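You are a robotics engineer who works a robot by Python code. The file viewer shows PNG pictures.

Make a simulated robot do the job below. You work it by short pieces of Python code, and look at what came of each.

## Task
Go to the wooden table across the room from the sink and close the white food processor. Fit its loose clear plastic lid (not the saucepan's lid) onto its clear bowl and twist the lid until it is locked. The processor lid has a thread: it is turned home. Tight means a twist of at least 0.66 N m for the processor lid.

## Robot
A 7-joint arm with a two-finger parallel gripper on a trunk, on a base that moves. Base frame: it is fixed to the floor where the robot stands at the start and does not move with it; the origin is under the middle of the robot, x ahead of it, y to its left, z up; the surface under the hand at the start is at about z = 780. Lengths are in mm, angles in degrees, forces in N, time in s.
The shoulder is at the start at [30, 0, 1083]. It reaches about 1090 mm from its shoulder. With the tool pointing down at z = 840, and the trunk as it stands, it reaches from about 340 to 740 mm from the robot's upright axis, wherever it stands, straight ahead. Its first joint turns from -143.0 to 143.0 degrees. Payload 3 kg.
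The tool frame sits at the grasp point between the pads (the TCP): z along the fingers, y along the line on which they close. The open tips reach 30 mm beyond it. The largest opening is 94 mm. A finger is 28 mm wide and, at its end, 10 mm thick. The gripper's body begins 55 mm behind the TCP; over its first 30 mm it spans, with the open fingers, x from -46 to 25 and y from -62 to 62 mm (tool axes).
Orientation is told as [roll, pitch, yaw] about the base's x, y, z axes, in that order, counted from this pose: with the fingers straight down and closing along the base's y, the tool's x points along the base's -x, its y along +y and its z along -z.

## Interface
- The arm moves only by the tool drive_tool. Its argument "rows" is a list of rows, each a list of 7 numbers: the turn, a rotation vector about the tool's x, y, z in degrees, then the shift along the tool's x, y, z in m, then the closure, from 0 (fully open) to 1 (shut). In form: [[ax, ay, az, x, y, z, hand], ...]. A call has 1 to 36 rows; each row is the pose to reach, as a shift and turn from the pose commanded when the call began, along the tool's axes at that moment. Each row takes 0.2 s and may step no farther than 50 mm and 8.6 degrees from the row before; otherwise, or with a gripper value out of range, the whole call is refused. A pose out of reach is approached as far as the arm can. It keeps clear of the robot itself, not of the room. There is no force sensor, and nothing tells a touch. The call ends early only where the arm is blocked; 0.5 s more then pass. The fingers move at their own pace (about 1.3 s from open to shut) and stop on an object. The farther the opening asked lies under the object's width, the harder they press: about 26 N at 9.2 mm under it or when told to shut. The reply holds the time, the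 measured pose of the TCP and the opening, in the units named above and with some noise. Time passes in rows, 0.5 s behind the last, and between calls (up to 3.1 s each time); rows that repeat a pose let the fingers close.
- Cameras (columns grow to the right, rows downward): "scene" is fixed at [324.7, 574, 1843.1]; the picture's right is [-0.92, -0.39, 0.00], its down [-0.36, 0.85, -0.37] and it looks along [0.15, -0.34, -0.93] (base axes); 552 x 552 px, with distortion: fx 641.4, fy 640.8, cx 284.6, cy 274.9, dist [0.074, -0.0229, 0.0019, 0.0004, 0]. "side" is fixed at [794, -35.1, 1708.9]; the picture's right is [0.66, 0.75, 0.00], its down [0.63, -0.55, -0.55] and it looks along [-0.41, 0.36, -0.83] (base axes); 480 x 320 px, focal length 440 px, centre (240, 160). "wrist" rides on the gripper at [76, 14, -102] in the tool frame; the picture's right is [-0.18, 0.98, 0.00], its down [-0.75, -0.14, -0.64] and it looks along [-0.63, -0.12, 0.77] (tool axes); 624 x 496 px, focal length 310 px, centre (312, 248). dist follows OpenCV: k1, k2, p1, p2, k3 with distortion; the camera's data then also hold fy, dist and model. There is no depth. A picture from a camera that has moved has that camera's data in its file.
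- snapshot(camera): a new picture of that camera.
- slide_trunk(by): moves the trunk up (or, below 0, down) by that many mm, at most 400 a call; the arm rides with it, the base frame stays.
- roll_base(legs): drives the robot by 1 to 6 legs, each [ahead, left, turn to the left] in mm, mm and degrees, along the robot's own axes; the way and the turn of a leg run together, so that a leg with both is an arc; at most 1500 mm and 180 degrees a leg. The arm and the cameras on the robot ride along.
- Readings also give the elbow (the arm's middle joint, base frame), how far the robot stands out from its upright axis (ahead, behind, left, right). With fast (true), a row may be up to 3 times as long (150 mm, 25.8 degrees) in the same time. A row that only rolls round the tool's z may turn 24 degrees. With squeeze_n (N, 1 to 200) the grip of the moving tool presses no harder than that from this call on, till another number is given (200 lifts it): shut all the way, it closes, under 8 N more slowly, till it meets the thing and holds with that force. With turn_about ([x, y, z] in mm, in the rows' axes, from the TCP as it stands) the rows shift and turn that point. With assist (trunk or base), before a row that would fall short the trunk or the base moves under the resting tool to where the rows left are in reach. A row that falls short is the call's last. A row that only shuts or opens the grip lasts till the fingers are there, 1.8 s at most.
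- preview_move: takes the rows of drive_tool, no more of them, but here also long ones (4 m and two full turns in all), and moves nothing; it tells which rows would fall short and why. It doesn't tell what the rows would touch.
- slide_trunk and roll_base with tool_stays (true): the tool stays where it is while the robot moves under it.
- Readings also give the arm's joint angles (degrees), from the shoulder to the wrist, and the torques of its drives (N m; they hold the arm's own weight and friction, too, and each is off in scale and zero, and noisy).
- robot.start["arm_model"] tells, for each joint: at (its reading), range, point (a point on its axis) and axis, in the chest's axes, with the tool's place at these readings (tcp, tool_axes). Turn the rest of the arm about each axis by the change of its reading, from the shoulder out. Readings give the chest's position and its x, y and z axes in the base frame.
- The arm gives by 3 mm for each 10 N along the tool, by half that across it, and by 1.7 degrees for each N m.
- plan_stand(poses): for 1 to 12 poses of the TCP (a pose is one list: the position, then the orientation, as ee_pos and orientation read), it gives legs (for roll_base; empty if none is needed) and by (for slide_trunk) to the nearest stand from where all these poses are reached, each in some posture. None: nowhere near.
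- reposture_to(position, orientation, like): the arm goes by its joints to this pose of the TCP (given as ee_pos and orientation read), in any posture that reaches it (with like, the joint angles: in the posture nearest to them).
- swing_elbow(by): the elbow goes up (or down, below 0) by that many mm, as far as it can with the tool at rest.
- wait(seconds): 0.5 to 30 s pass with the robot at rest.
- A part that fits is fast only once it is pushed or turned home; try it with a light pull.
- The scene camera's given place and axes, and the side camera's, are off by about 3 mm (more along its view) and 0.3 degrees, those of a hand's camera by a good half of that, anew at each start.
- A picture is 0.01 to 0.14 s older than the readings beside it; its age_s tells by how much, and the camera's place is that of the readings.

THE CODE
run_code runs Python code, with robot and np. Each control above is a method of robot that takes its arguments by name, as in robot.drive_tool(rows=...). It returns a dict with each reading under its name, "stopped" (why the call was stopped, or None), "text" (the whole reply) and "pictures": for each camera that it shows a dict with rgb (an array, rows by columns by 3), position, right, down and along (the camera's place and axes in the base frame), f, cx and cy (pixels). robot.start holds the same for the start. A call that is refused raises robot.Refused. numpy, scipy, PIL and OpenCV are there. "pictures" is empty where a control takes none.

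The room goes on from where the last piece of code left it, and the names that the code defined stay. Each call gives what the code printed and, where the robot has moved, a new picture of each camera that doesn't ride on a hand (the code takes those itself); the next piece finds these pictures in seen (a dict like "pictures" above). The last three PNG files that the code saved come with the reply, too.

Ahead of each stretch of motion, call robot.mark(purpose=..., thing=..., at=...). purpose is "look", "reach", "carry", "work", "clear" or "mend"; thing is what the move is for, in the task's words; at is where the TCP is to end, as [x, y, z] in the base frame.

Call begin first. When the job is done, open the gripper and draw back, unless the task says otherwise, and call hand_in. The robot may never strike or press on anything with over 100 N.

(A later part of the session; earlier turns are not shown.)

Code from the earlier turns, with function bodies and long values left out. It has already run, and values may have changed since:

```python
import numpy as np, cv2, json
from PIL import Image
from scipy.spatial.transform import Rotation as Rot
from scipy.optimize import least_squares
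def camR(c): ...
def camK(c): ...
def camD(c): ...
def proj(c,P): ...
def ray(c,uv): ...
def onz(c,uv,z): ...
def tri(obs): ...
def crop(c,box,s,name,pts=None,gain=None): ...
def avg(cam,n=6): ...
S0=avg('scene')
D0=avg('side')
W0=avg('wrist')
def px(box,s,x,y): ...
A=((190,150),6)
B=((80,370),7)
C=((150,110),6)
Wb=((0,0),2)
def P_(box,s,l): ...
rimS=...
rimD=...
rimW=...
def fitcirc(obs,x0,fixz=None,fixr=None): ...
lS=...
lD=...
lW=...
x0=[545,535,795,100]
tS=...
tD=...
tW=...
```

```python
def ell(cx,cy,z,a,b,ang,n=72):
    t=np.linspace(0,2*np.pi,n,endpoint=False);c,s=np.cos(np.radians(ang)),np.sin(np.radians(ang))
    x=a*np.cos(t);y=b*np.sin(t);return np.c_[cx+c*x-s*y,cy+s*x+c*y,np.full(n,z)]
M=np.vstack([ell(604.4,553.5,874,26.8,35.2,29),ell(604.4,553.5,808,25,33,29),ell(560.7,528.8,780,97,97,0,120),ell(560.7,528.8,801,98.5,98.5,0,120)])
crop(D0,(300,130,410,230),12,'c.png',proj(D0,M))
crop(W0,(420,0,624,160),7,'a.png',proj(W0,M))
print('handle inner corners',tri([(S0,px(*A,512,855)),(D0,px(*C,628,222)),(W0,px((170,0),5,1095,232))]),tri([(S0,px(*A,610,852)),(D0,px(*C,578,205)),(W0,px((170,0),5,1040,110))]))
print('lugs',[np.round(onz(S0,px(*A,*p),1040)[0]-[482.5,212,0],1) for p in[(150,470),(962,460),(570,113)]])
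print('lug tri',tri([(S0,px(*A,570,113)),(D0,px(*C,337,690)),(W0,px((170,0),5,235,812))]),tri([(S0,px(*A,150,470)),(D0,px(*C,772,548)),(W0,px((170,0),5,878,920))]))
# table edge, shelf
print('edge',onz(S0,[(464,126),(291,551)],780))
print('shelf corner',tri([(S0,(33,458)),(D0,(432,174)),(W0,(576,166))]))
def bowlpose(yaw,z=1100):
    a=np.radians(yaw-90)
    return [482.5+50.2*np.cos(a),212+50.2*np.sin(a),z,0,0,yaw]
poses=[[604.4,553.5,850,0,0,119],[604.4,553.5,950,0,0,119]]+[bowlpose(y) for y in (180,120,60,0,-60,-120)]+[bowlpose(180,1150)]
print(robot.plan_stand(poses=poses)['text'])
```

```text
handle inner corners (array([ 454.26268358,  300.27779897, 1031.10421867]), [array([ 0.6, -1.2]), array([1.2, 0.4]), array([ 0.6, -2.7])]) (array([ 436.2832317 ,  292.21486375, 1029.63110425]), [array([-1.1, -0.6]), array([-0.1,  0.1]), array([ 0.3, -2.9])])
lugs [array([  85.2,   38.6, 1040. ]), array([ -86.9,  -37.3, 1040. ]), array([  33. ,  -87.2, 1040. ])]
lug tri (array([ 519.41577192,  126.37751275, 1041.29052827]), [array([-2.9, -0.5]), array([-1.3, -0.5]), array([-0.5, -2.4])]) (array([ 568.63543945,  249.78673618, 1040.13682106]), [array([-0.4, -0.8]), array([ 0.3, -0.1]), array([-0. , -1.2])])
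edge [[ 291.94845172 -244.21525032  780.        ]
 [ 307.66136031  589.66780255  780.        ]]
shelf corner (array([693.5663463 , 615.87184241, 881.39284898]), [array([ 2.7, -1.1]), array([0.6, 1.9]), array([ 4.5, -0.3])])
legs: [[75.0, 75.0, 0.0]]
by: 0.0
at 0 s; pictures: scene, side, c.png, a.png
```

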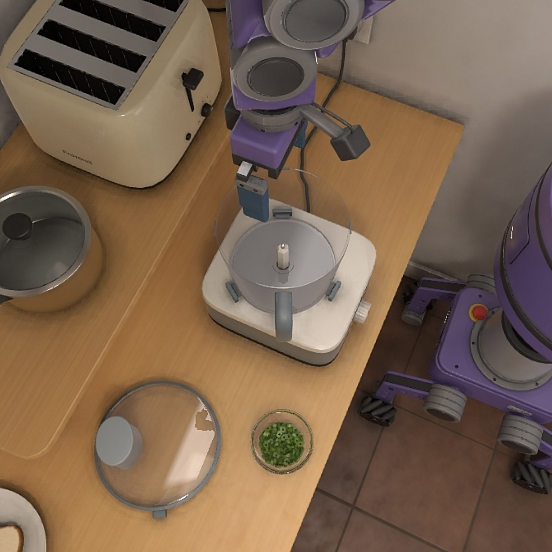

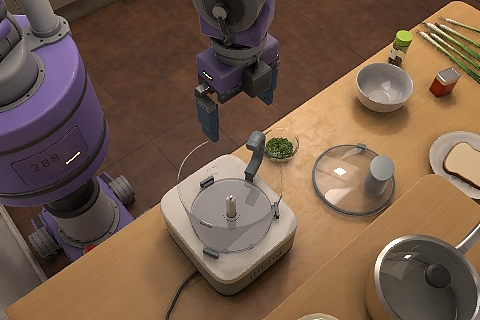

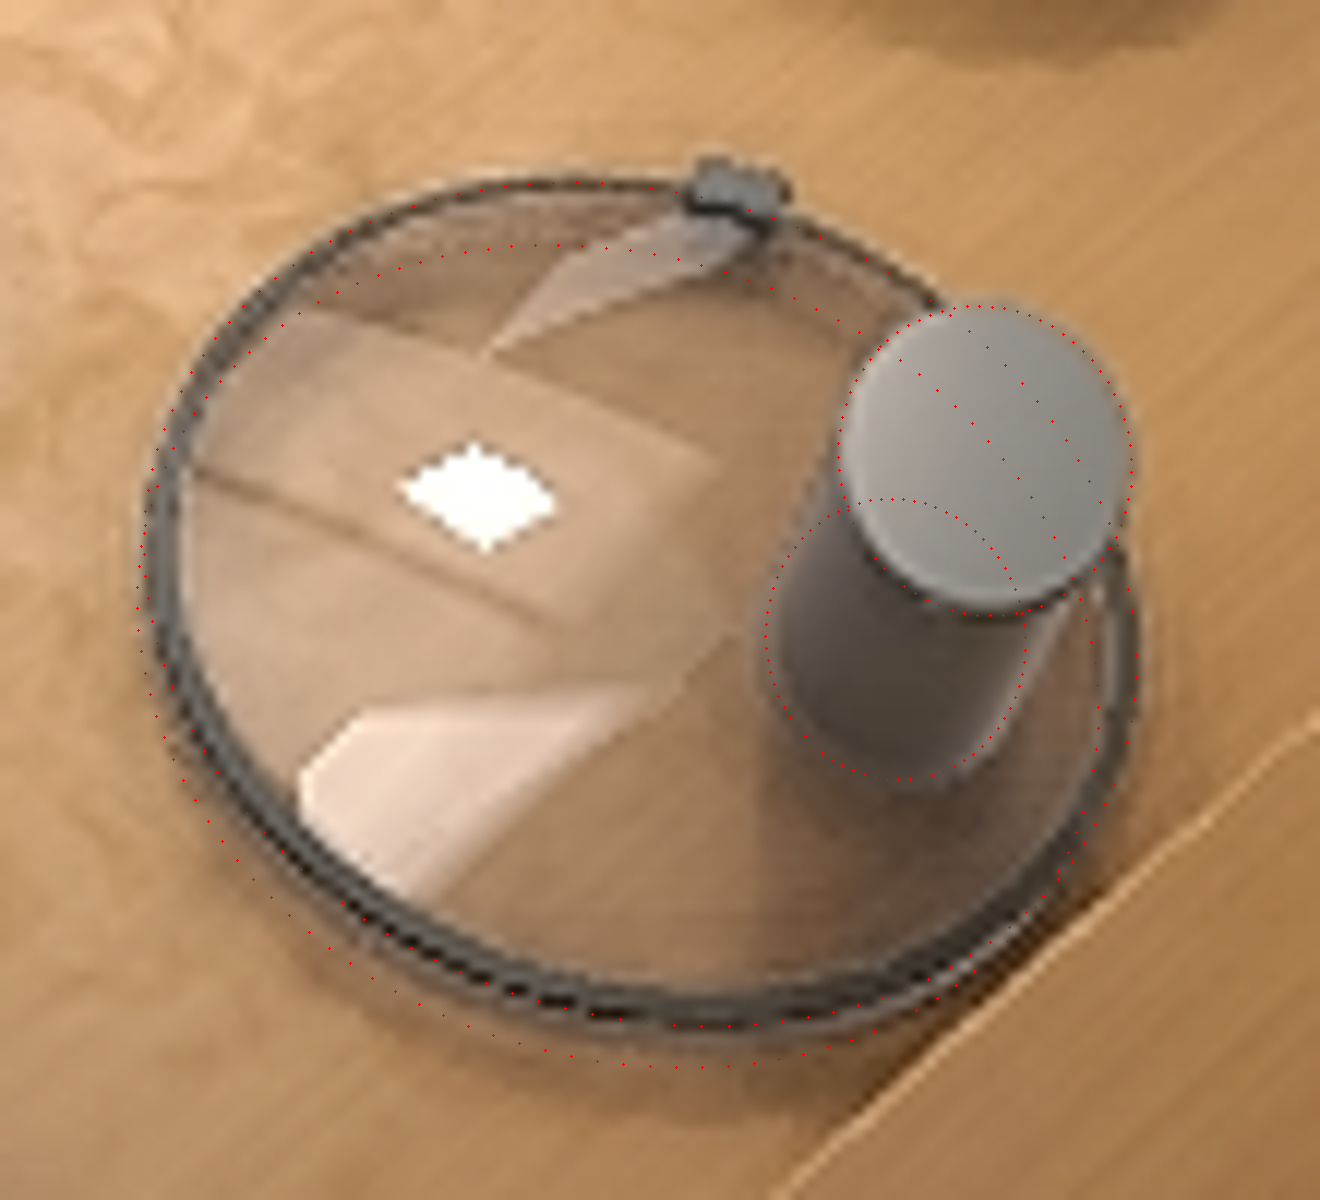

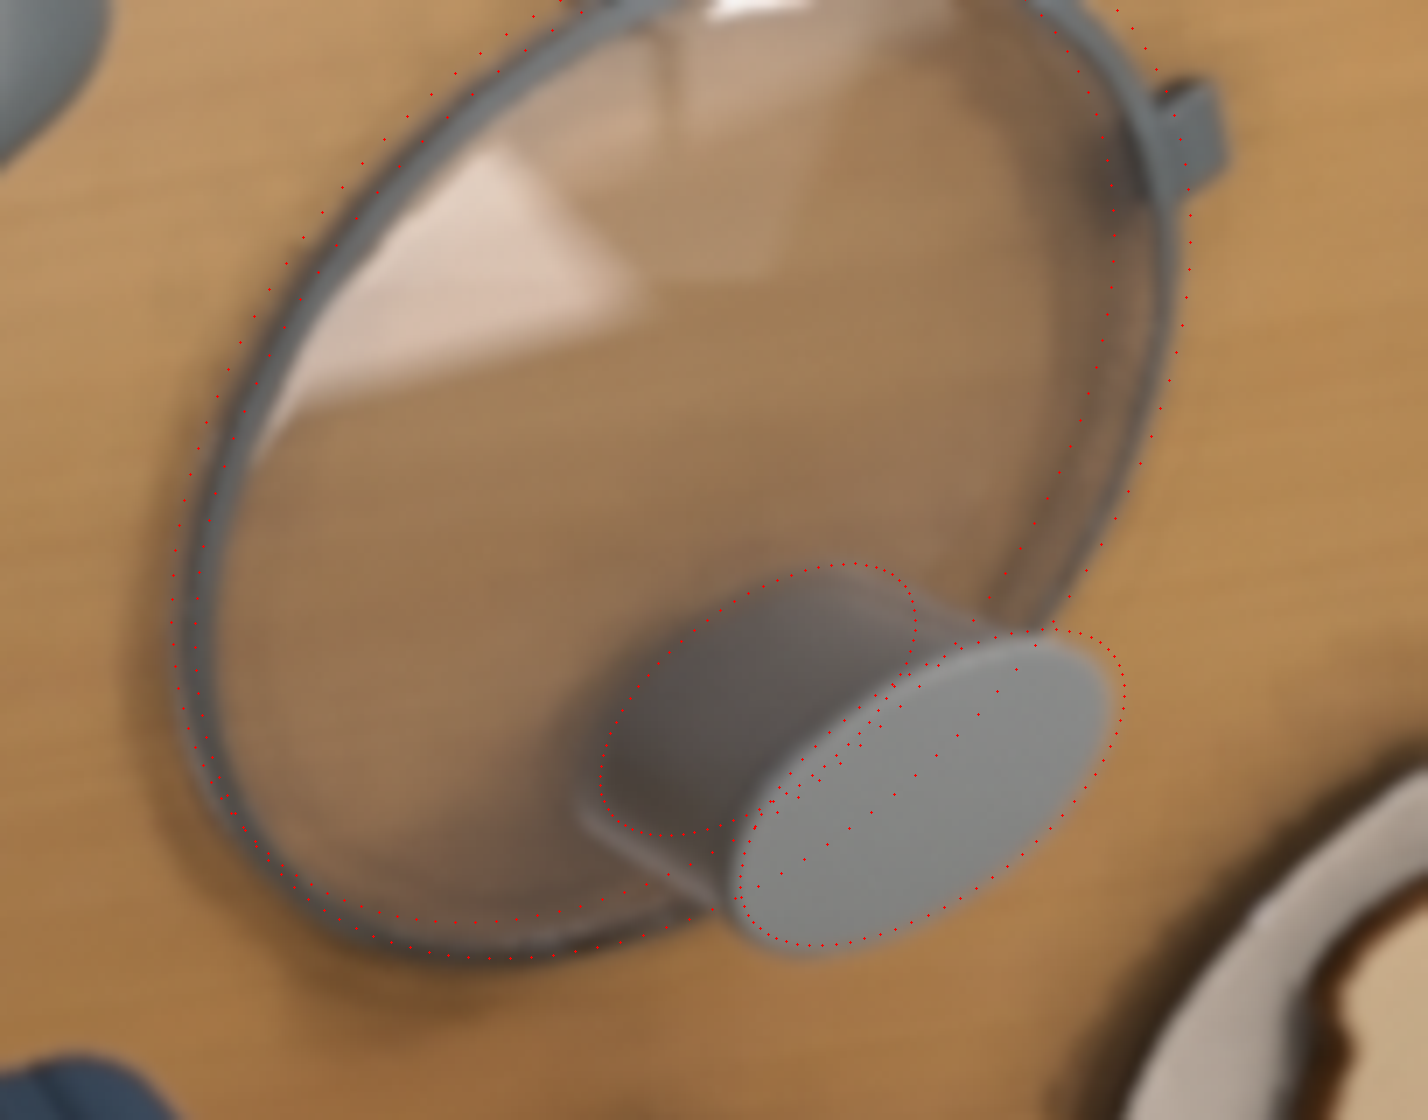

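```python
print('knob',tri([(S0,(17,226)),(D0,(438,276))]))
# shelf front edge by two views, scanning z
eS=np.array([(228,142),(150,274),(100,361),(55,437)],float); eD=np.array([(266,319),(330,262),(375,220),(420,181)],float)
eW=np.array([(90,229),(300,199),(520,167)],float)
for z in (840,860,870,880,890):
    print(z,np.round(onz(S0,eS,z)[:,:2]).tolist(),np.round(onz(D0,eD,z)[:,:2]).tolist(),np.round(onz(W0,eW,z)[:,:2]).tolist())
print('pan rim',fitcirc([(S0,[(35,186),(70,200),(90,230),(85,265),(55,290),(20,296)]),(D0,[(412,235),(385,247),(375,272),(380,300),(450,243),(475,265)])],[760,380,980,85]))
am=robot.start['arm_model']
for k in('at','range','point','axis'): print(k,am[k])
```

```text
knob (array([ 826.39511487,  351.19412287, 1027.6322845 ]), [array([-0.7,  0. ]), array([-0.6, -0.1])])
840 [[680.0, 2.0], [691.0, 290.0], [694.0, 454.0], [698.0, 582.0]] [[669.0, 140.0], [673.0, 316.0], [673.0, 460.0], [678.0, 615.0]] [[686.0, -256.0], [696.0, 168.0], [703.0, 549.0]]
860 [[673.0, 14.0], [684.0, 296.0], [687.0, 456.0], [691.0, 582.0]] [[672.0, 136.0], [676.0, 308.0], [676.0, 449.0], [680.0, 600.0]] [[675.0, -235.0], [684.0, 171.0], [691.0, 537.0]]
870 [[670.0, 19.0], [680.0, 299.0], [683.0, 457.0], [687.0, 582.0]] [[674.0, 134.0], [677.0, 304.0], [677.0, 443.0], [682.0, 593.0]] [[669.0, -225.0], [678.0, 172.0], [685.0, 531.0]]
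880 [[666.0, 25.0], [676.0, 302.0], [680.0, 458.0], [683.0, 582.0]] [[675.0, 132.0], [678.0, 300.0], [678.0, 437.0], [683.0, 585.0]] [[664.0, -215.0], [673.0, 174.0], [679.0, 525.0]]
890 [[663.0, 31.0], [673.0, 305.0], [676.0, 460.0], [680.0, 582.0]] [[676.0, 130.0], [680.0, 296.0], [680.0, 432.0], [684.0, 578.0]] [[658.0, -205.0], [667.0, 175.0], [673.0, 519.0]]
pan rim (array([829.3, 355. , 981.2,  91.6]), 1.82)
at [-30.04, 8.72, 2.8, 19.54, -5.17, 25.18, 28.87]
range [[-141.0, 141.0], [-24.0, 37.0], [-36.0, 36.0], [-17.0, 37.0], [-164.0, 164.0], [-39.0, 39.0], [-172.0, 172.0]]
point [[27.8, -2.1, -84.1], [54.0, 12.9, 133.4], [107.4, 39.9, 255.9], [298.2, 125.2, 399.1], [356.1, 157.1, 382.3], [479.5, 225.2, 262.5], [479.7, 225.4, 202.5]]
axis [[0.002, 0.0019, -1.0], [-1.5017, 2.5971, 0.002], [1.5558, 0.9002, -0.877], [-1.8444, 3.5317, 0.3533], [0.8489, 0.4679, -0.2457], [-1.4475, 2.6277, 0.003], [0.0031, 0.0029, -1.0]]
at 0 s; pictures: none, as the robot has not moved
```

```python
R0=np.diag([-1.,1,-1])
def Rof(o): return Rot.from_euler('xyz',o,degrees=True).as_matrix()@R0
def oof(R): return Rot.from_matrix(R@R0).as_euler('xyz',degrees=True)
def mkrows(p0,R0_,poses):
    rows=[];prev=np.zeros(3)
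    for p,R,h in poses:
        rv=Rot.from_matrix(R0_.T@R).as_rotvec(degrees=True)
        n=np.linalg.norm(rv)
        if n>1e-6:
            alt=rv*(n-360)/n
            if np.linalg.norm(alt-prev)<np.linalg.norm(rv-prev): rv=alt
        prev=rv
        rows.append([*map(float,rv),*map(float,R0_.T@(np.array(p)-p0)/1000),float(h)])
    return rows
st=robot.start
p0=np.array(st['ee_pos']);Rc=Rof(st['orientation'])
for dy in (150,220):
    sh=np.array([0,-dy,0])
    L=[([540,500,1100],60),([604.4,553.5,930],119),([604.4,553.5,848],119),([590,540,1000],125),([540,420,1150],150)]+[(bowlpose(y,1150)[:3],y) for y in (175,)]+[(bowlpose(y,1095)[:3],y) for y in (175,130,90,45,0,-45,-90,-135,-160)]
    rows=mkrows(p0,Rc,[(np.array(p)+sh,Rof([0,0,y]),0) for p,y in L])
    try:
        r=robot.preview_move(rows=rows);print(dy,r['text'])
    except robot.Refused as e: print(e)
```

```text
150 every row is in reach
220 every row is in reach
at 0 s; pictures: scene, side
```

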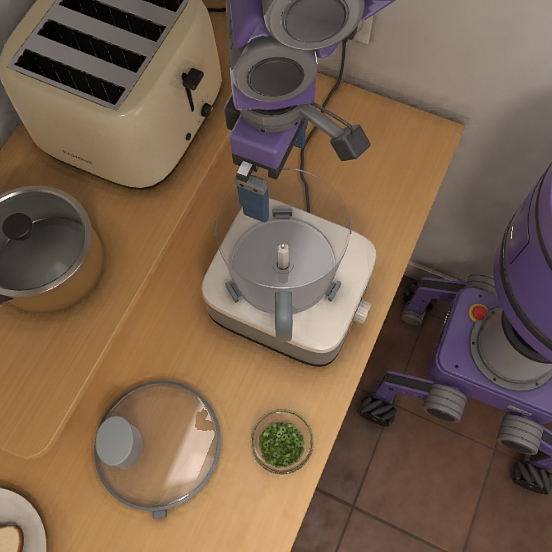

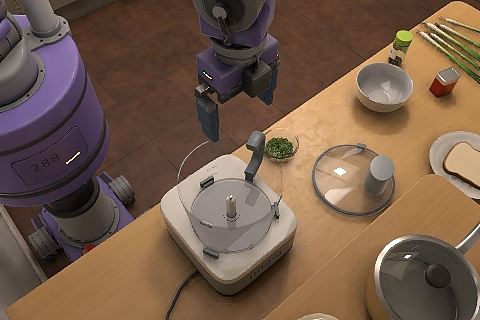

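```python
robot.mark(purpose='reach',thing='clear plastic processor lid',at=[604,553,848])
r=robot.roll_base(legs=[[0,210,0]])
print(r['text'])
last=r
W1=avg('wrist',4)
Image.fromarray(W1['rgb']).resize((1248,992),Image.LANCZOS).save('w.png')
print({k:v for k,v in W1.items() if k!='rgb'})
```

```text
t: 2.2
ee_pos: [485.3, 438.1, 1231.8]
orientation: [-0.2, 0.2, 0.0]
opening: 94.3
joint angles: [-30.1, 8.8, 2.8, 19.5, -5.1, 25.3, 28.9]
joint torques: [0.77, -16.01, -0.21, -4.63, -0.02, 0.02, -0.23]
elbow: [301.4, 337.5, 1566.8]
trunk travel left (down, up): [-175.0, 215.0]
robot x, y, heading: [-2.9, 207.0, 0.0]
stands out: [553.0, 272.0, 296.0, 258.0]
chest position: [3.0, 209.6, 1167.4]
chest axes: [[1.0, 0.0, -0.002], [0.0, 1.0, -0.0023], [0.002, 0.0023, 1.0]]
{'position': array([ 410.6,  453.7, 1334.1]), 'right': array([ 0.1851,  0.9827, -0.0051]), 'down': array([ 0.7554, -0.139 ,  0.6403]), 'along': array([ 0.6285, -0.1224, -0.7681]), 'f': 310.0, 'cx': 312.0, 'cy': 248.0, 'age_s': 0.025}
at 2 s; pictures: scene, side, w.png
```

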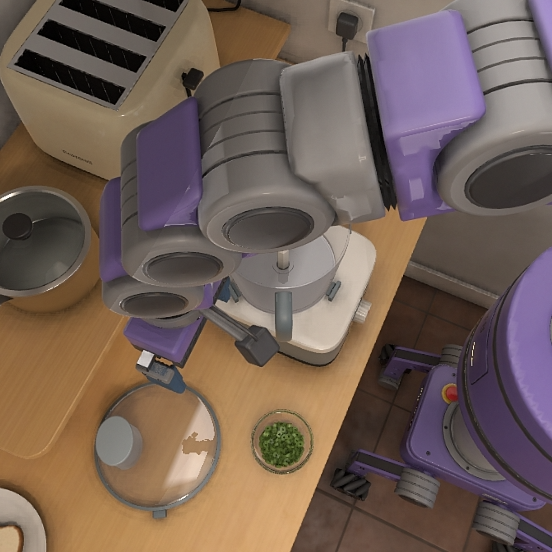

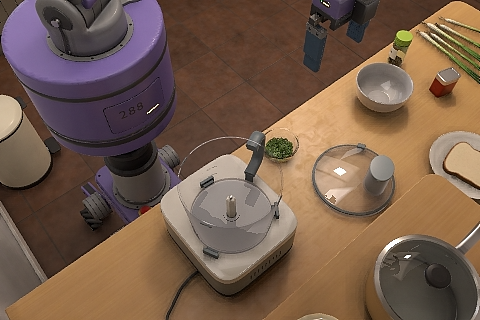

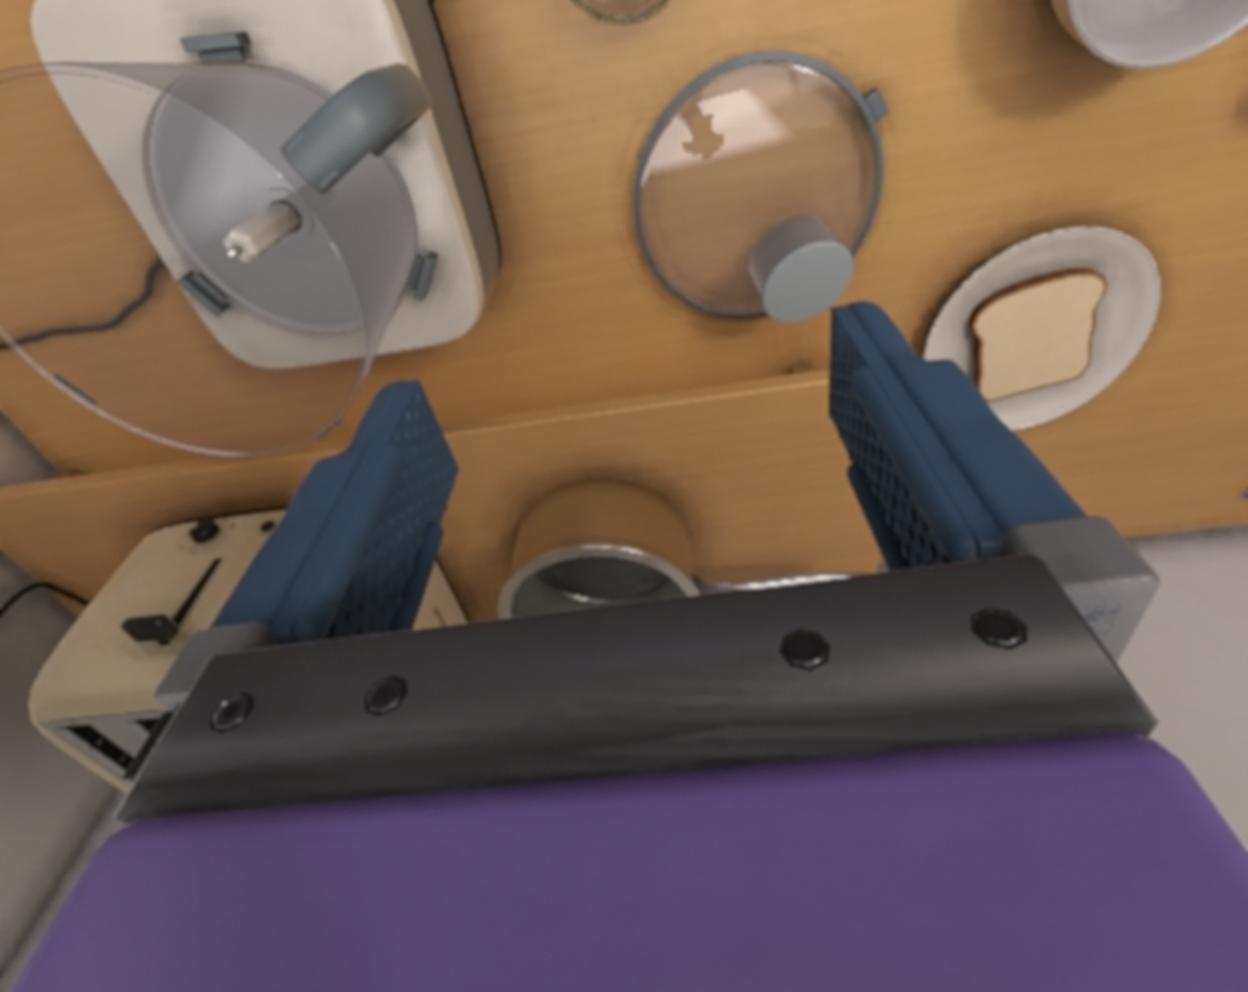

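```python
cmd={'p':np.array(last['ee_pos'],float),'R':Rof(last['orientation']),'h':0.}
def go(poses,**kw):
    global last
    rows=mkrows(cmd['p'],cmd['R'],poses)
    r=robot.drive_tool(rows=rows,**kw)
    cmd['p']=np.array(poses[-1][0],float);cmd['R']=poses[-1][1];cmd['h']=poses[-1][2]
    last=r
    print('stopped',r['stopped'],'t',r['t'],'pos',r['ee_pos'],'ori',r['orientation'],'open',r['opening'],'\n  q',r['joint angles'],'\n  tau',r['joint torques'],'cmd',np.round(cmd['p'],1),np.round(oof(cmd['R']),1))
    return r
def ss(t): return t*t*(3-2*t)
def bez(P,t):
    P=[np.array(p,float) for p in P]
    while len(P)>1: P=[a*(1-t)+b*t for a,b in zip(P[:-1],P[1:])]
    return P[0]
N=22;pa=cmd['p'].copy();pb=np.array([604.4,553.5,925])
poses=[]
for i in range(1,N+1):
    s=ss(i/N)
    poses.append((bez([pa,[560,520,1170],[604.4,553.5,1060],pb],s),Rof([0,0,119*s]),0.12*s))
print(robot.preview_move(rows=mkrows(cmd['p'],cmd['R'],poses))['text'])
r=go(poses)
W2=avg('wrist',4)
Image.fromarray(W2['rgb']).resize((1248,992),Image.LANCZOS).save('w.png')
print({k:v for k,v in W2.items() if k!='rgb'})
```

```text
every row is in reach
stopped None t 7.5 pos [604.2, 553.4, 925.4] ori [-0.2, 0.1, 118.9] open 83.2 
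  q [-33.7, 25.3, 2.0, 10.4, -1.1, 20.6, -88.6] 
  tau [0.3, -20.43, 0.12, -3.84, 0.01, -0.03, -0.13] cmd [604.4 553.5 925. ] [  0.   0. 119.]
{'position': array([ 627.9,  479.5, 1029.9]), 'right': array([-0.9487, -0.3162, -0.0027]), 'down': array([-0.2442,  0.727 ,  0.6417]), 'along': array([-0.2009,  0.6095, -0.7669]), 'f': 310.0, 'cx': 312.0, 'cy': 248.0, 'age_s': 0.023}
at 8 s; pictures: scene, side, w.png
```

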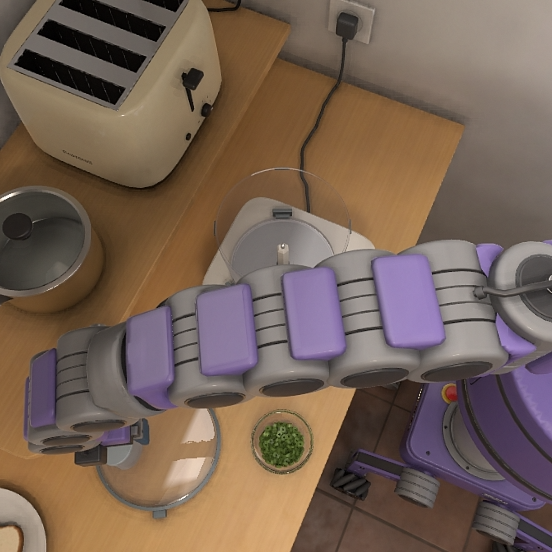

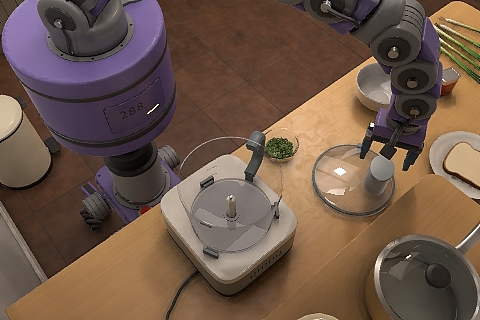

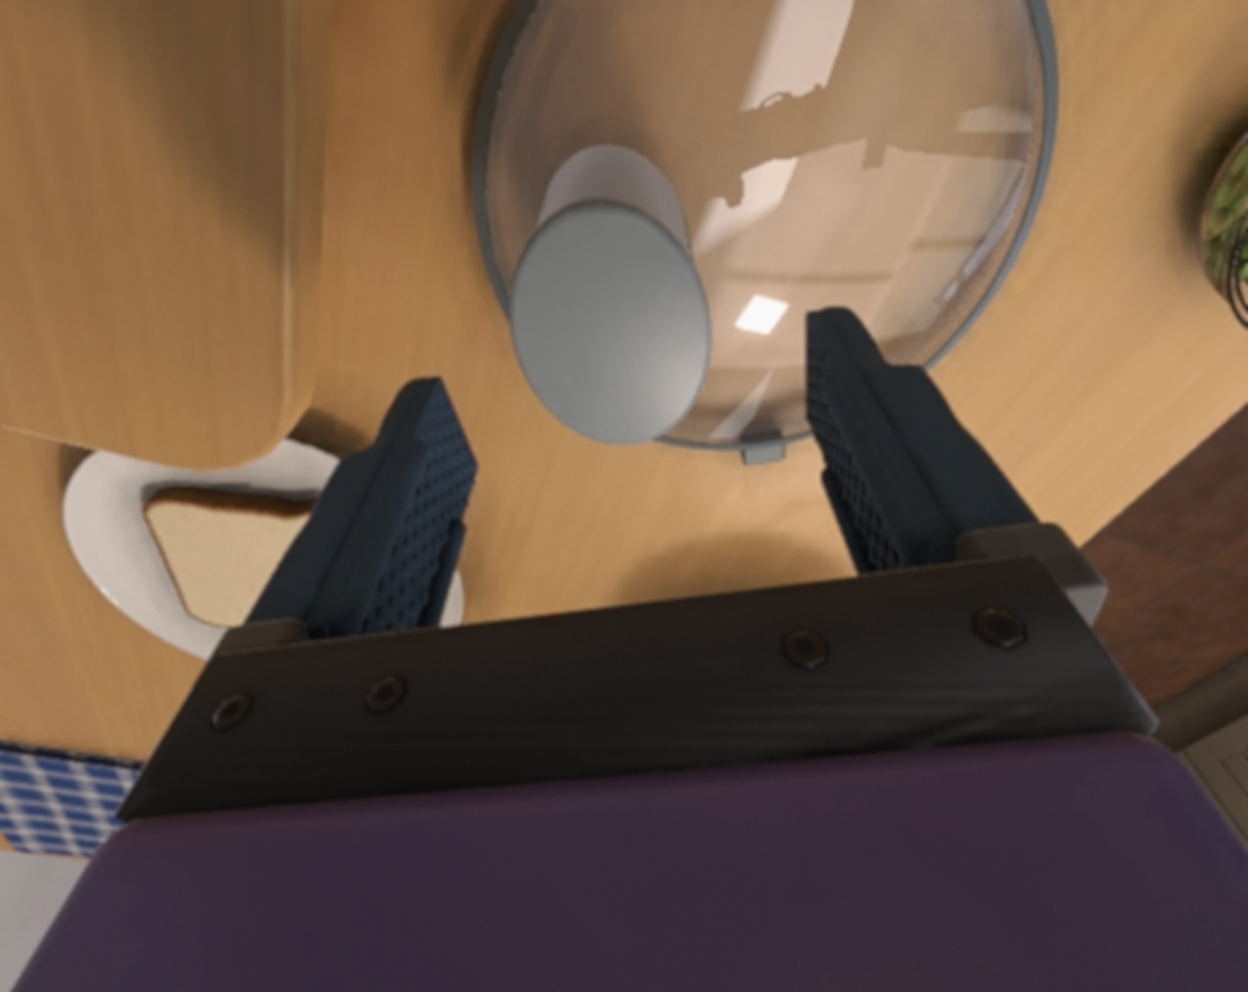

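```python
# camera pose from the commanded pose + fixed mount (less noisy)
def mount(c,p,R): return R.T@(c['position']-p), camR(c)@R
for c,p,o in ((W0,st['ee_pos'],st['orientation']),(W1,[485.3,438.1,1231.8],[-.2,.2,0]),(W2,last['ee_pos'],last['orientation'])):
    a,b=mount(c,np.array(p),Rof(o));print(np.round(a,1),np.round(b,4).tolist())
t2=P_((0,0),2,[(600,201),(650,217),(690,262),(710,330),(698,390),(665,430),(622,443),(570,427),(530,382),(511,320),(522,260),(555,215)])
for z in (870,874,878):
    print(z,cv2.fitEllipse(onz(W2,t2,z)[:,:2].astype(np.float32)))
l2=P_((0,0),2,[(528,5),(497,70),(481,150),(484,230),(505,300),(680,443),(720,447),(800,436),(935,361),(990,292),(1030,215),(1048,130),(1048,60),(1036,5)])
print(fitcirc([(W2,l2)],[561,529,801,96],fixr=96))
print(fitcirc([(W2,l2)],[561,529,801,96],fixz=801))
l1=P_((0,0),2,[(770,57),(720,70),(672,110),(643,165),(638,215),(655,270),(700,308),(745,317),(860,240),(880,180),(872,120),(835,75)])
print(fitcirc([(W2,l2),(W1,l1),(W0,lW)],[561,529,801,96]))
print(fitcirc([(W2,l2),(W1,l1),(S0,lS),(D0,lD)],[561,529,801,96]))
M=np.vstack([ell(604.4,553.5,874,26.8,35.2,29),ell(604.4,553.5,808,26.8,35.2,29),ell(560.7,528.8,801,96,96,0,120)])
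crop(W2,(220,0,550,250),4,'a.png',proj(W2,M))
```

```text
[  76.9   13.7 -102.5] [[-0.1847, 0.9828, -0.0005], [-0.7529, -0.1418, -0.6427], [-0.6317, -0.1184, 0.7661]]
[  75.1   15.2 -102.1] [[-0.1851, 0.9827, 0.001], [-0.7532, -0.1412, -0.6425], [-0.6312, -0.1197, 0.7663]]
[  76.3   14.6 -104.4] [[-0.1817, 0.9834, -0.001], [-0.7534, -0.1398, -0.6426], [-0.632, -0.116, 0.7662]]
870 ((607.4058837890625, 553.4644775390625), (53.924713134765625, 71.10606384277344), 27.456039428710938)
874 ((607.9185180664062, 551.6141967773438), (52.575748443603516, 69.32725524902344), 27.455957412719727)
878 ((608.4312133789062, 549.763916015625), (51.22682189941406, 67.54849243164062), 27.456052780151367)
(array([563.8, 529.1, 799.6,  96. ]), 0.39)
(array([564.2, 528.8, 801. ,  95.4]), 0.39)
(array([563.7, 529. , 798.4,  96.5]), 0.81)
(array([563.5, 529.2, 799.8,  95.9]), 1.12)
at 8 s; pictures: a.png
```

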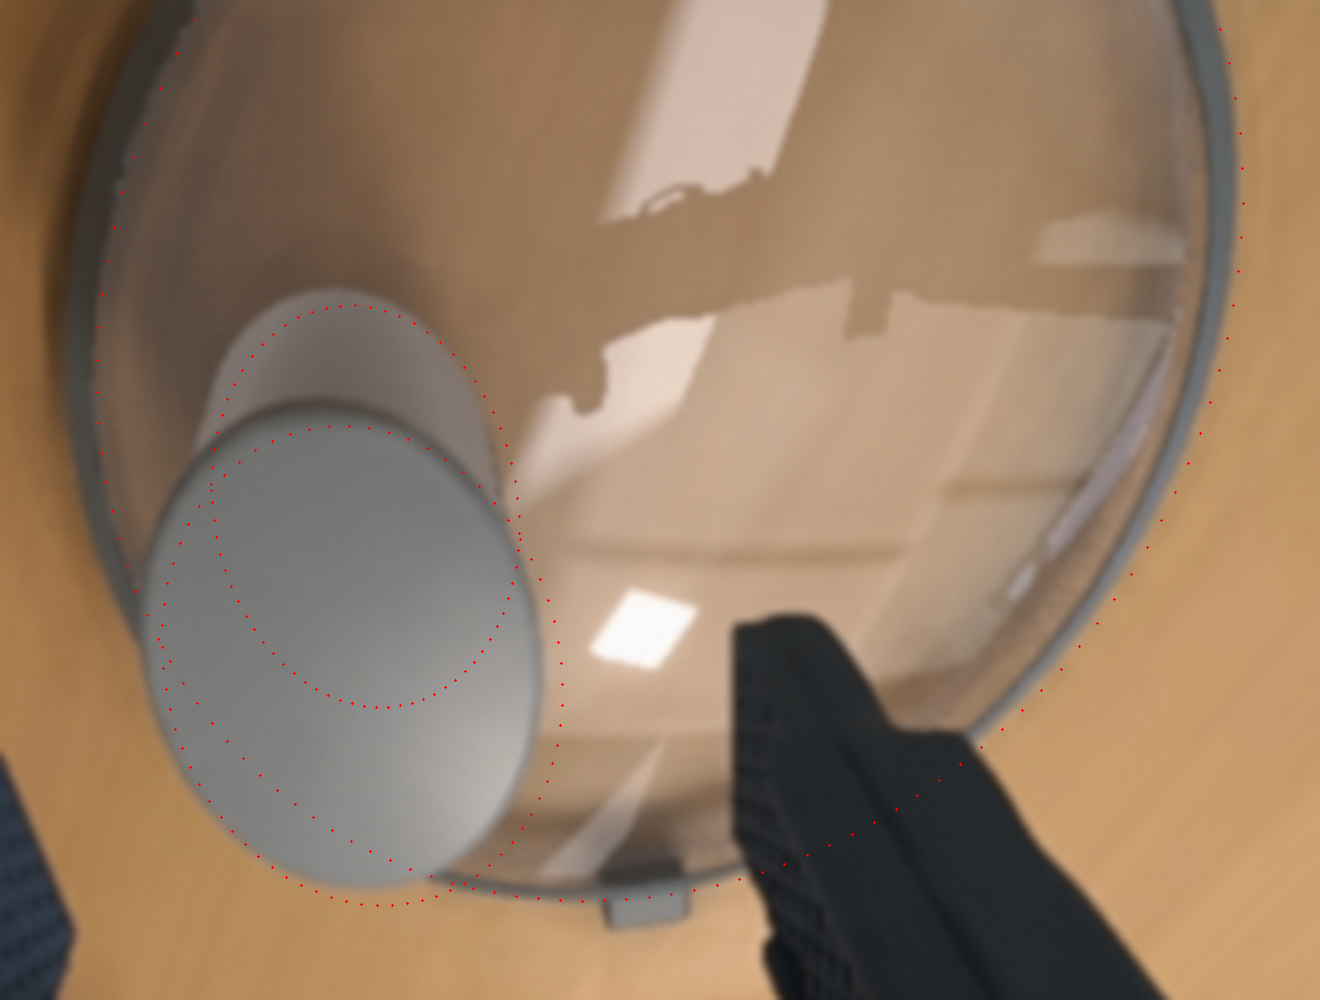

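```python
ms=[mount(c,np.array(p),Rof(o)) for c,p,o in ((W0,st['ee_pos'],st['orientation']),(W1,[485.3,438.1,1231.8],[-.2,.2,0]),(W2,last['ee_pos'],last['orientation']))]
mR=np.mean([m[1] for m in ms],0);mP=np.array([76,14,-102.])
WT=dict(position=mP,right=mR[0],down=mR[1],along=mR[2],f=310.,cx=312.,cy=248.,rgb=W2['rgb'])
def tips(op): return np.array([[x,y,30] for y in(-op/2,op/2) for x in(14,-14)])
print(proj(WT,tips(83.2)))
crop(WT,(180,130,480,330),5,'a.png',proj(WT,tips(83.2)),gain=1.8)
for nm,l,op in (('83',[(440,378),(476,465),(808,315),(807,418)],83.2),('94',[(418,381),(457,468),(833,309),(830,414)],94.3)):
    print(nm,np.round(onz(WT,P_((0,0),2,l),30),1))
```

```text
[[220.65783567 184.06579317]
 [240.17298531 230.66529607]
 [399.10572263 152.95693685]
 [399.46221419 206.06946841]]
83 [[ 11.7 -43.   30. ]
 [-14.8 -43.2  30. ]
 [ 11.6  43.6  30. ]
 [-16.   43.5  30. ]]
94 [[ 11.9 -48.4  30. ]
 [-14.8 -48.5  30. ]
 [ 12.   49.1  30. ]
 [-15.8  49.1  30. ]]
at 8 s; pictures: a.png
```

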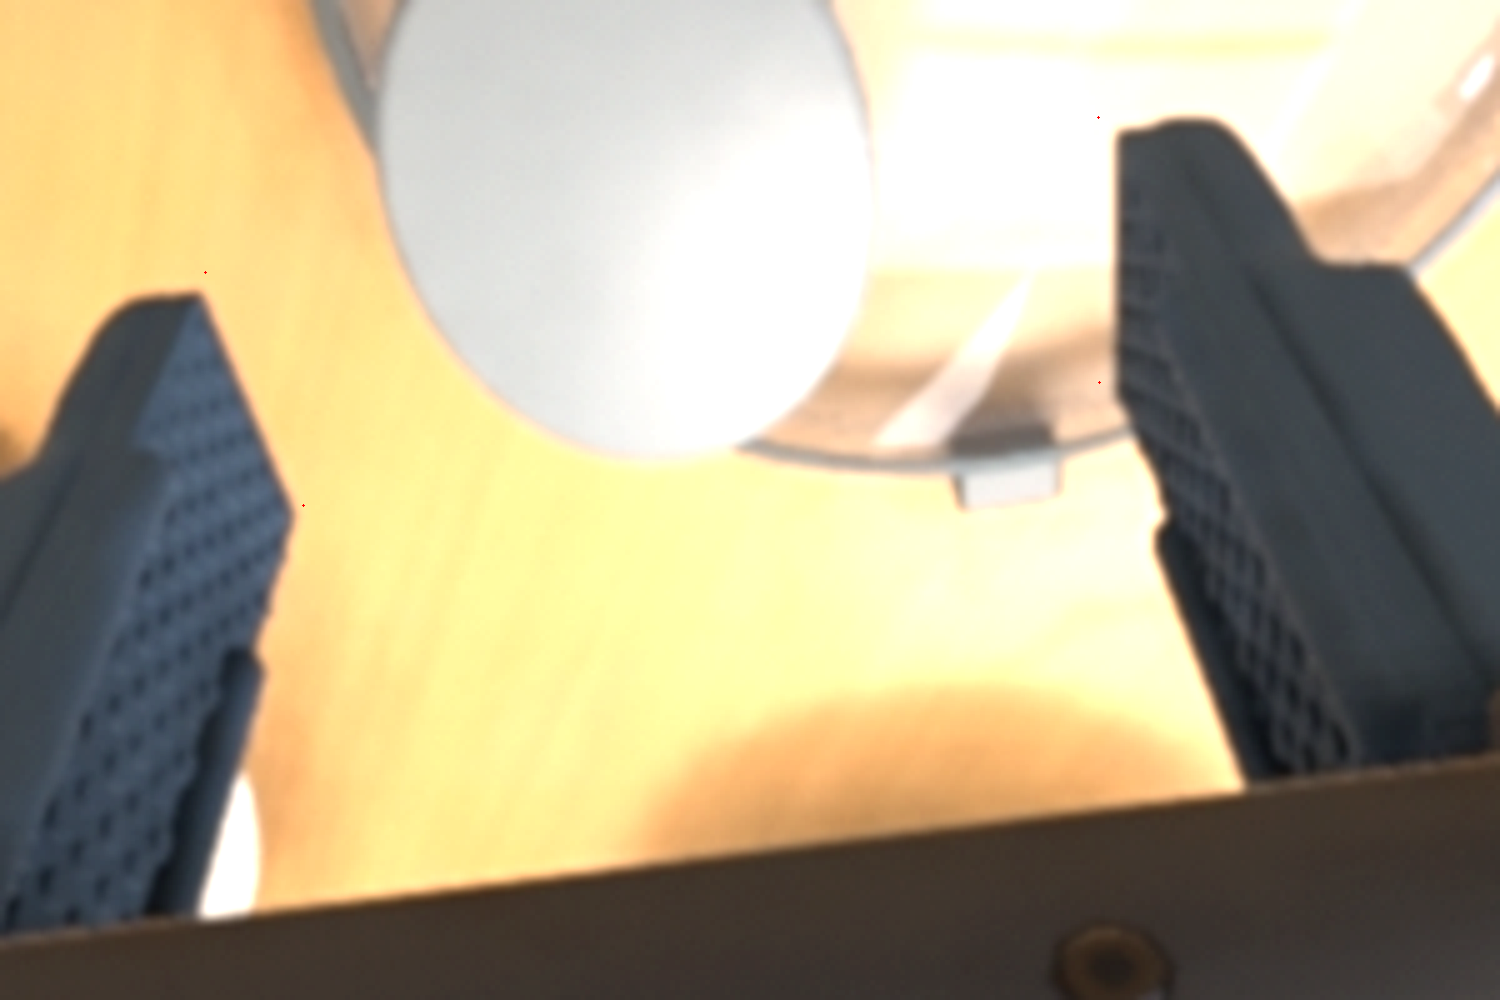

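```python
def wcam(c,p=None,R=None):
    p=cmd['p'] if p is None else p;R=cmd['R'] if R is None else R
    Rw=mR@R.T
    return dict(position=p+R@mP,right=Rw[0],down=Rw[1],along=Rw[2],f=310.,cx=312.,cy=248.,rgb=c['rgb'])
W2c=wcam(W2)
for z in (868,870,872,874):
    print(z,cv2.fitEllipse(onz(W2c,t2,z)[:,:2].astype(np.float32)))
print(fitcirc([(W2c,l2)],[561,529,801,96],fixr=96))
print('tab',onz(W2c,px((0,0),2,763,449),800))
```

```text
868 ((608.1389770507812, 553.8594360351562), (53.631874084472656, 70.78978729248047), 27.50701141357422)
870 ((608.4013671875, 552.9334106445312), (52.95722198486328, 69.89934539794922), 27.50701141357422)
872 ((608.6637573242188, 552.0074462890625), (52.28260040283203, 69.0089340209961), 27.506977081298828)
874 ((608.9262084960938, 551.0814208984375), (51.607975006103516, 68.11847686767578), 27.506877899169922)
(array([564.1, 529.9, 797. ,  96. ]), 0.41)
tab [[518.63749213 614.82384861 800.        ]]
at 8 s; pictures: none, as the robot has not moved
```

```python
pa=cmd['p'].copy();pg=np.array([607.5,553.0,847]);N=7
poses=[]
for i in range(1,N+1):
    s=ss(i/N);sx=min(1,s*2.5)
    p=pa+(pg-pa)*[sx,sx,s]
    poses.append((p,Rof([0,0,119-1.2*sx]),0.12+0.12*s*s))
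poses.append((pg,Rof([0,0,117.8]),0.24))
poses.append((pg,Rof([0,0,117.8]),1.0))
r=go(poses)
W3=avg('wrist',4)
Image.fromarray(W3['rgb']).resize((1248,992),Image.LANCZOS).save('w.png')
D3=avg('side',4);crop(D3,(300,110,440,230),9,'c.png')
```

```text
stopped None t 10.3 pos [608.3, 553.0, 847.2] ori [-0.2, 0.0, 117.9] open 52.7 
  q [-35.6, 29.3, 3.3, 8.3, -0.3, 19.5, -88.8] 
  tau [1.3, -22.16, 0.44, -4.62, -0.06, -0.19, -0.19] cmd [607.5 553.  847. ] [  0.    0.  117.8]
at 10 s; pictures: scene, side, w.png, c.png
```

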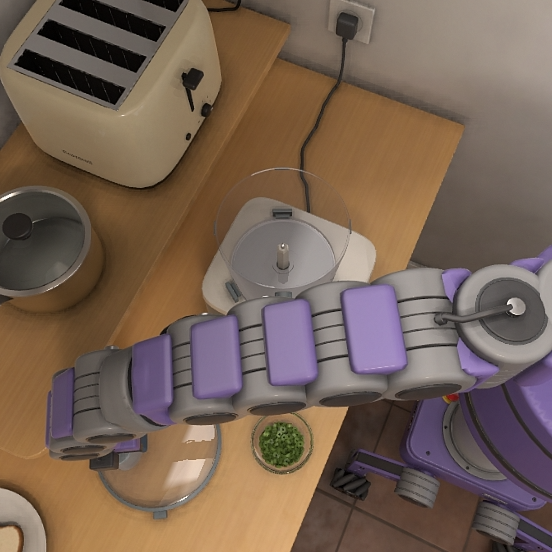

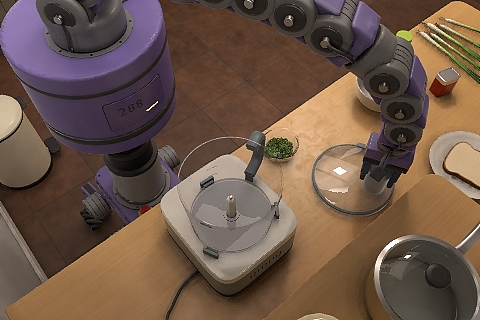

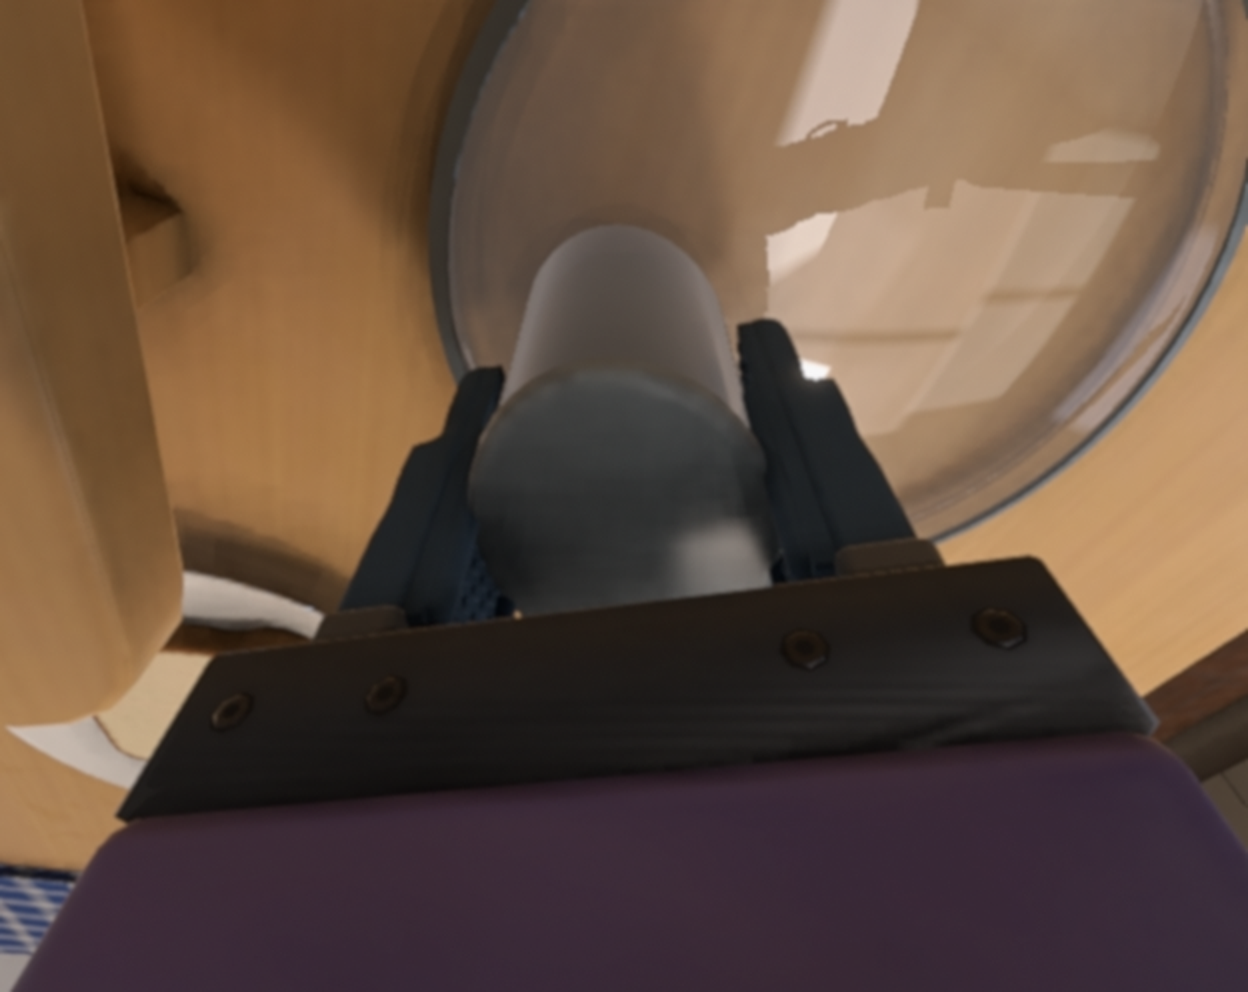

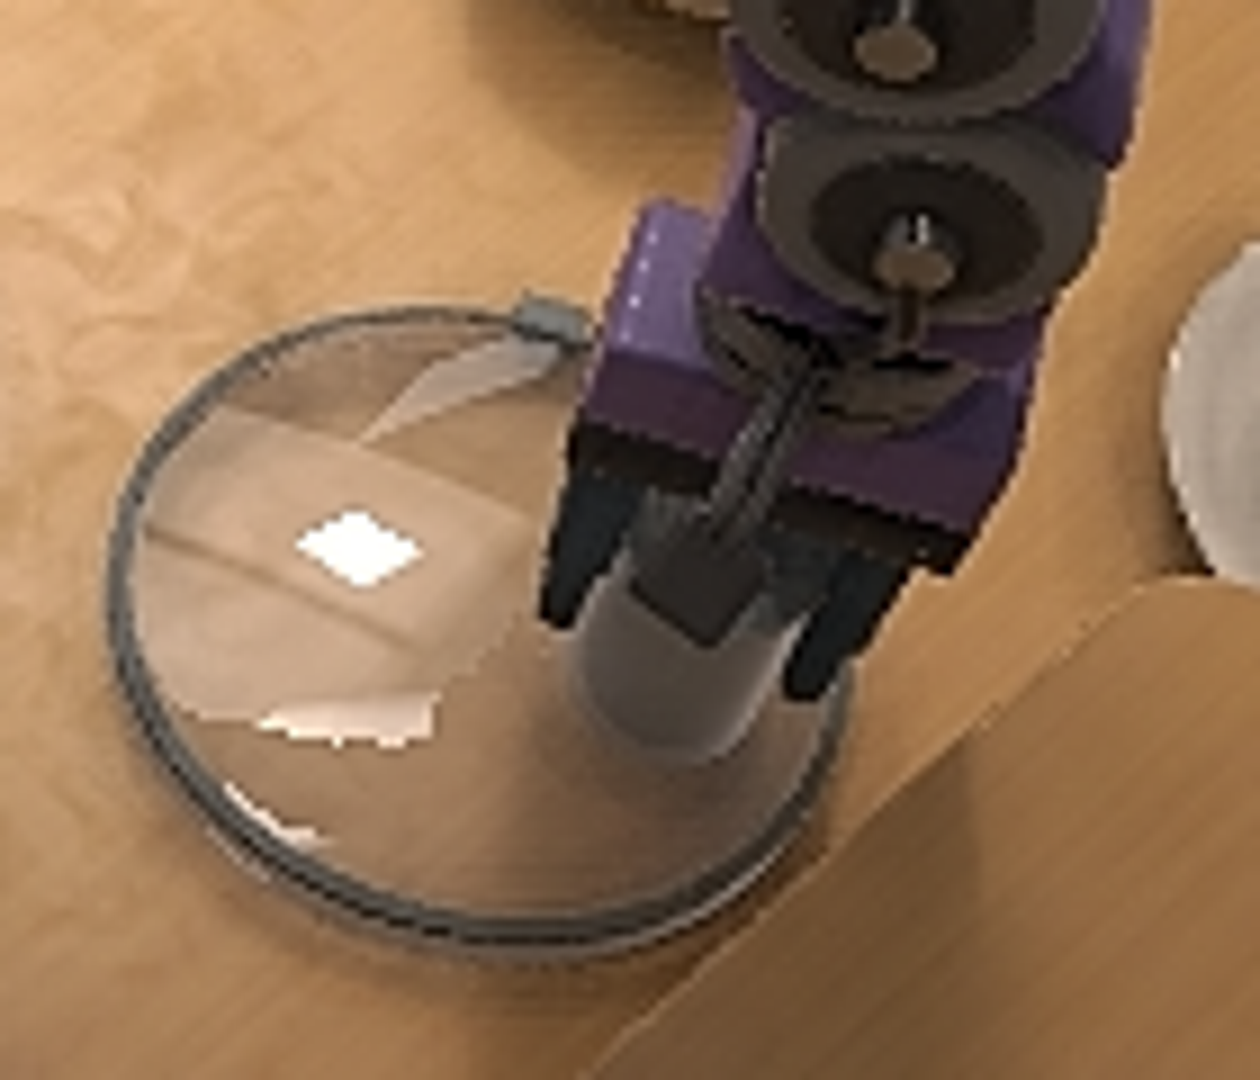

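```python
def edgepts(c,P3,half=6,mode='grey'):
    # centre of the grey ring across each predicted point
    img=c['rgb'].astype(np.float32);uv=proj(c,P3);out=[]
    from scipy.ndimage import map_coordinates
    sat=(img[...,0]-img[...,2])/(img.sum(2)/3+5)
    for i in range(len(uv)):
        t=uv[(i+1)%len(uv)]-uv[i-1];t/=np.linalg.norm(t);n=np.array([t[1],-t[0]])
        s=np.arange(-half,half+.01,.25);q=uv[i]+s[:,None]*n
        if q.min()<1 or q[:,0].max()>img.shape[1]-2 or q[:,1].max()>img.shape[0]-2: out.append(None);continue
        out.append((q,map_coordinates(sat,[q[:,1],q[:,0]],order=1)))
    return out
l3=P_((0,0),2,[(508,5),(475,70),(450,150),(440,230),(444,300),(460,370),(945,535),(1020,494),(1100,432),(1170,352),(1220,270),(1243,215)])
f=fitcirc([(dict(WT,rgb=W3['rgb']),l3)],[0,50,50,96],fixr=96);print(f)
print(fitcirc([(dict(WT,rgb=W3['rgb']),l3)],[0,50,50,96],fixz=50))
print('from W2', cmd['R'].T@(np.array([564.1,529.9,797])-cmd['p']))
Lc=np.array([0.,50.,50.])
BC=np.array([483.5,212.])
def lidpose(c,zring,yaw):
    R=Rof([0,0,yaw]);return np.array([c[0],c[1],zring])-R@Lc,R
c0=cmd['p']+cmd['R']@Lc;print(c0)
N=26;path=[]
for i in range(1,N+1):
    s=ss(i/N)
    c=bez([c0,c0+[-5,0,150],[550,530,1130],[520,420,1150],[BC[0],BC[1]+20,1135],[BC[0],BC[1],1080]],s)
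    yaw=117.8+(163-117.8)*ss(np.clip((s-.12)/.8,0,1))
    p,R=lidpose(c[:2],c[2],yaw);path.append((p,R,1.))
    print(i,np.round(c),round(yaw),'bottom',round(c[2]-21),'gap bowl',round(np.linalg.norm(c[:2]-BC)-93-99),'gap handle',round(np.linalg.norm(c[:2]-[428,342])-15-99),'shelf',round(680-c[0]-99))
print(robot.preview_move(rows=mkrows(cmd['p'],cmd['R'],path))['text'])
```

```text
(array([ 0.9, 51. , 49.6, 96. ]), 0.2)
(array([ 0.6, 51.1, 50.4, 96.3]), 0.2)
from W2 [ 0.19264034 49.16434572 50.        ]
[563.27095124 529.68066798 797.        ]
1 [563. 530. 800.] 118 bottom 779 gap bowl 136 gap handle 117 shelf 18
2 [563. 530. 810.] 118 bottom 789 gap bowl 135 gap handle 117 shelf 18
3 [562. 530. 825.] 118 bottom 804 gap bowl 135 gap handle 117 shelf 19
4 [562. 529. 846.] 118 bottom 825 gap bowl 135 gap handle 116 shelf 19
5 [560. 529. 871.] 118 bottom 850 gap bowl 134 gap handle 115 shelf 21
6 [559. 527. 900.] 118 bottom 879 gap bowl 132 gap handle 113 shelf 22
7 [557. 524. 932.] 118 bottom 911 gap bowl 129 gap handle 109 shelf 24
8 [554. 519. 965.] 120 bottom 944 gap bowl 123 gap handle 103 shelf 27
9 [551. 511. 997.] 122 bottom 976 gap bowl 114 gap handle 95 shelf 30
10 [ 547.  499. 1027.] 126 bottom 1006 gap bowl 102 gap handle 83 shelf 34
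11 [ 542.  483. 1055.] 129 bottom 1034 gap bowl 85 gap handle 67 shelf 39
12 [ 536.  463. 1078.] 134 bottom 1057 gap bowl 65 gap handle 48 shelf 45
13 [ 530.  439. 1096.] 139 bottom 1075 gap bowl 40 gap handle 27 shelf 51
14 [ 523.  412. 1110.] 144 bottom 1089 gap bowl 12 gap handle 4 shelf 58
15 [ 516.  382. 1119.] 148 bottom 1098 gap bowl -19 gap handle -17 shelf 65
16 [ 509.  352. 1123.] 153 bottom 1102 gap bowl -50 gap handle -32 shelf 72
17 [ 503.  322. 1123.] 156 bottom 1102 gap bowl -80 gap handle -36 shelf 78
18 [ 498.  295. 1121.] 159 bottom 1100 gap bowl -108 gap handle -30 shelf 83
19 [ 493.  270. 1116.] 161 bottom 1095 gap bowl -133 gap handle -17 shelf 88
20 [ 489.  250. 1110.] 162 bottom 1089 gap bowl -153 gap handle -4 shelf 92
21 [ 487.  235. 1103.] 163 bottom 1082 gap bowl -169 gap handle 8 shelf 94
22 [ 485.  225. 1096.] 163 bottom 1075 gap bowl -179 gap handle 16 shelf 96
23 [ 484.  218. 1090.] 163 bottom 1069 gap bowl -186 gap handle 22 shelf 97
24 [ 484.  214. 1085.] 163 bottom 1064 gap bowl -190 gap handle 25 shelf 97
25 [ 484.  212. 1081.] 163 bottom 1060 gap bowl -192 gap handle 27 shelf 97
26 [ 484.  212. 1080.] 163 bottom 1059 gap bowl -192 gap handle 27 shelf 98
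every row is in reach
at 10 s; pictures: scene, side
```

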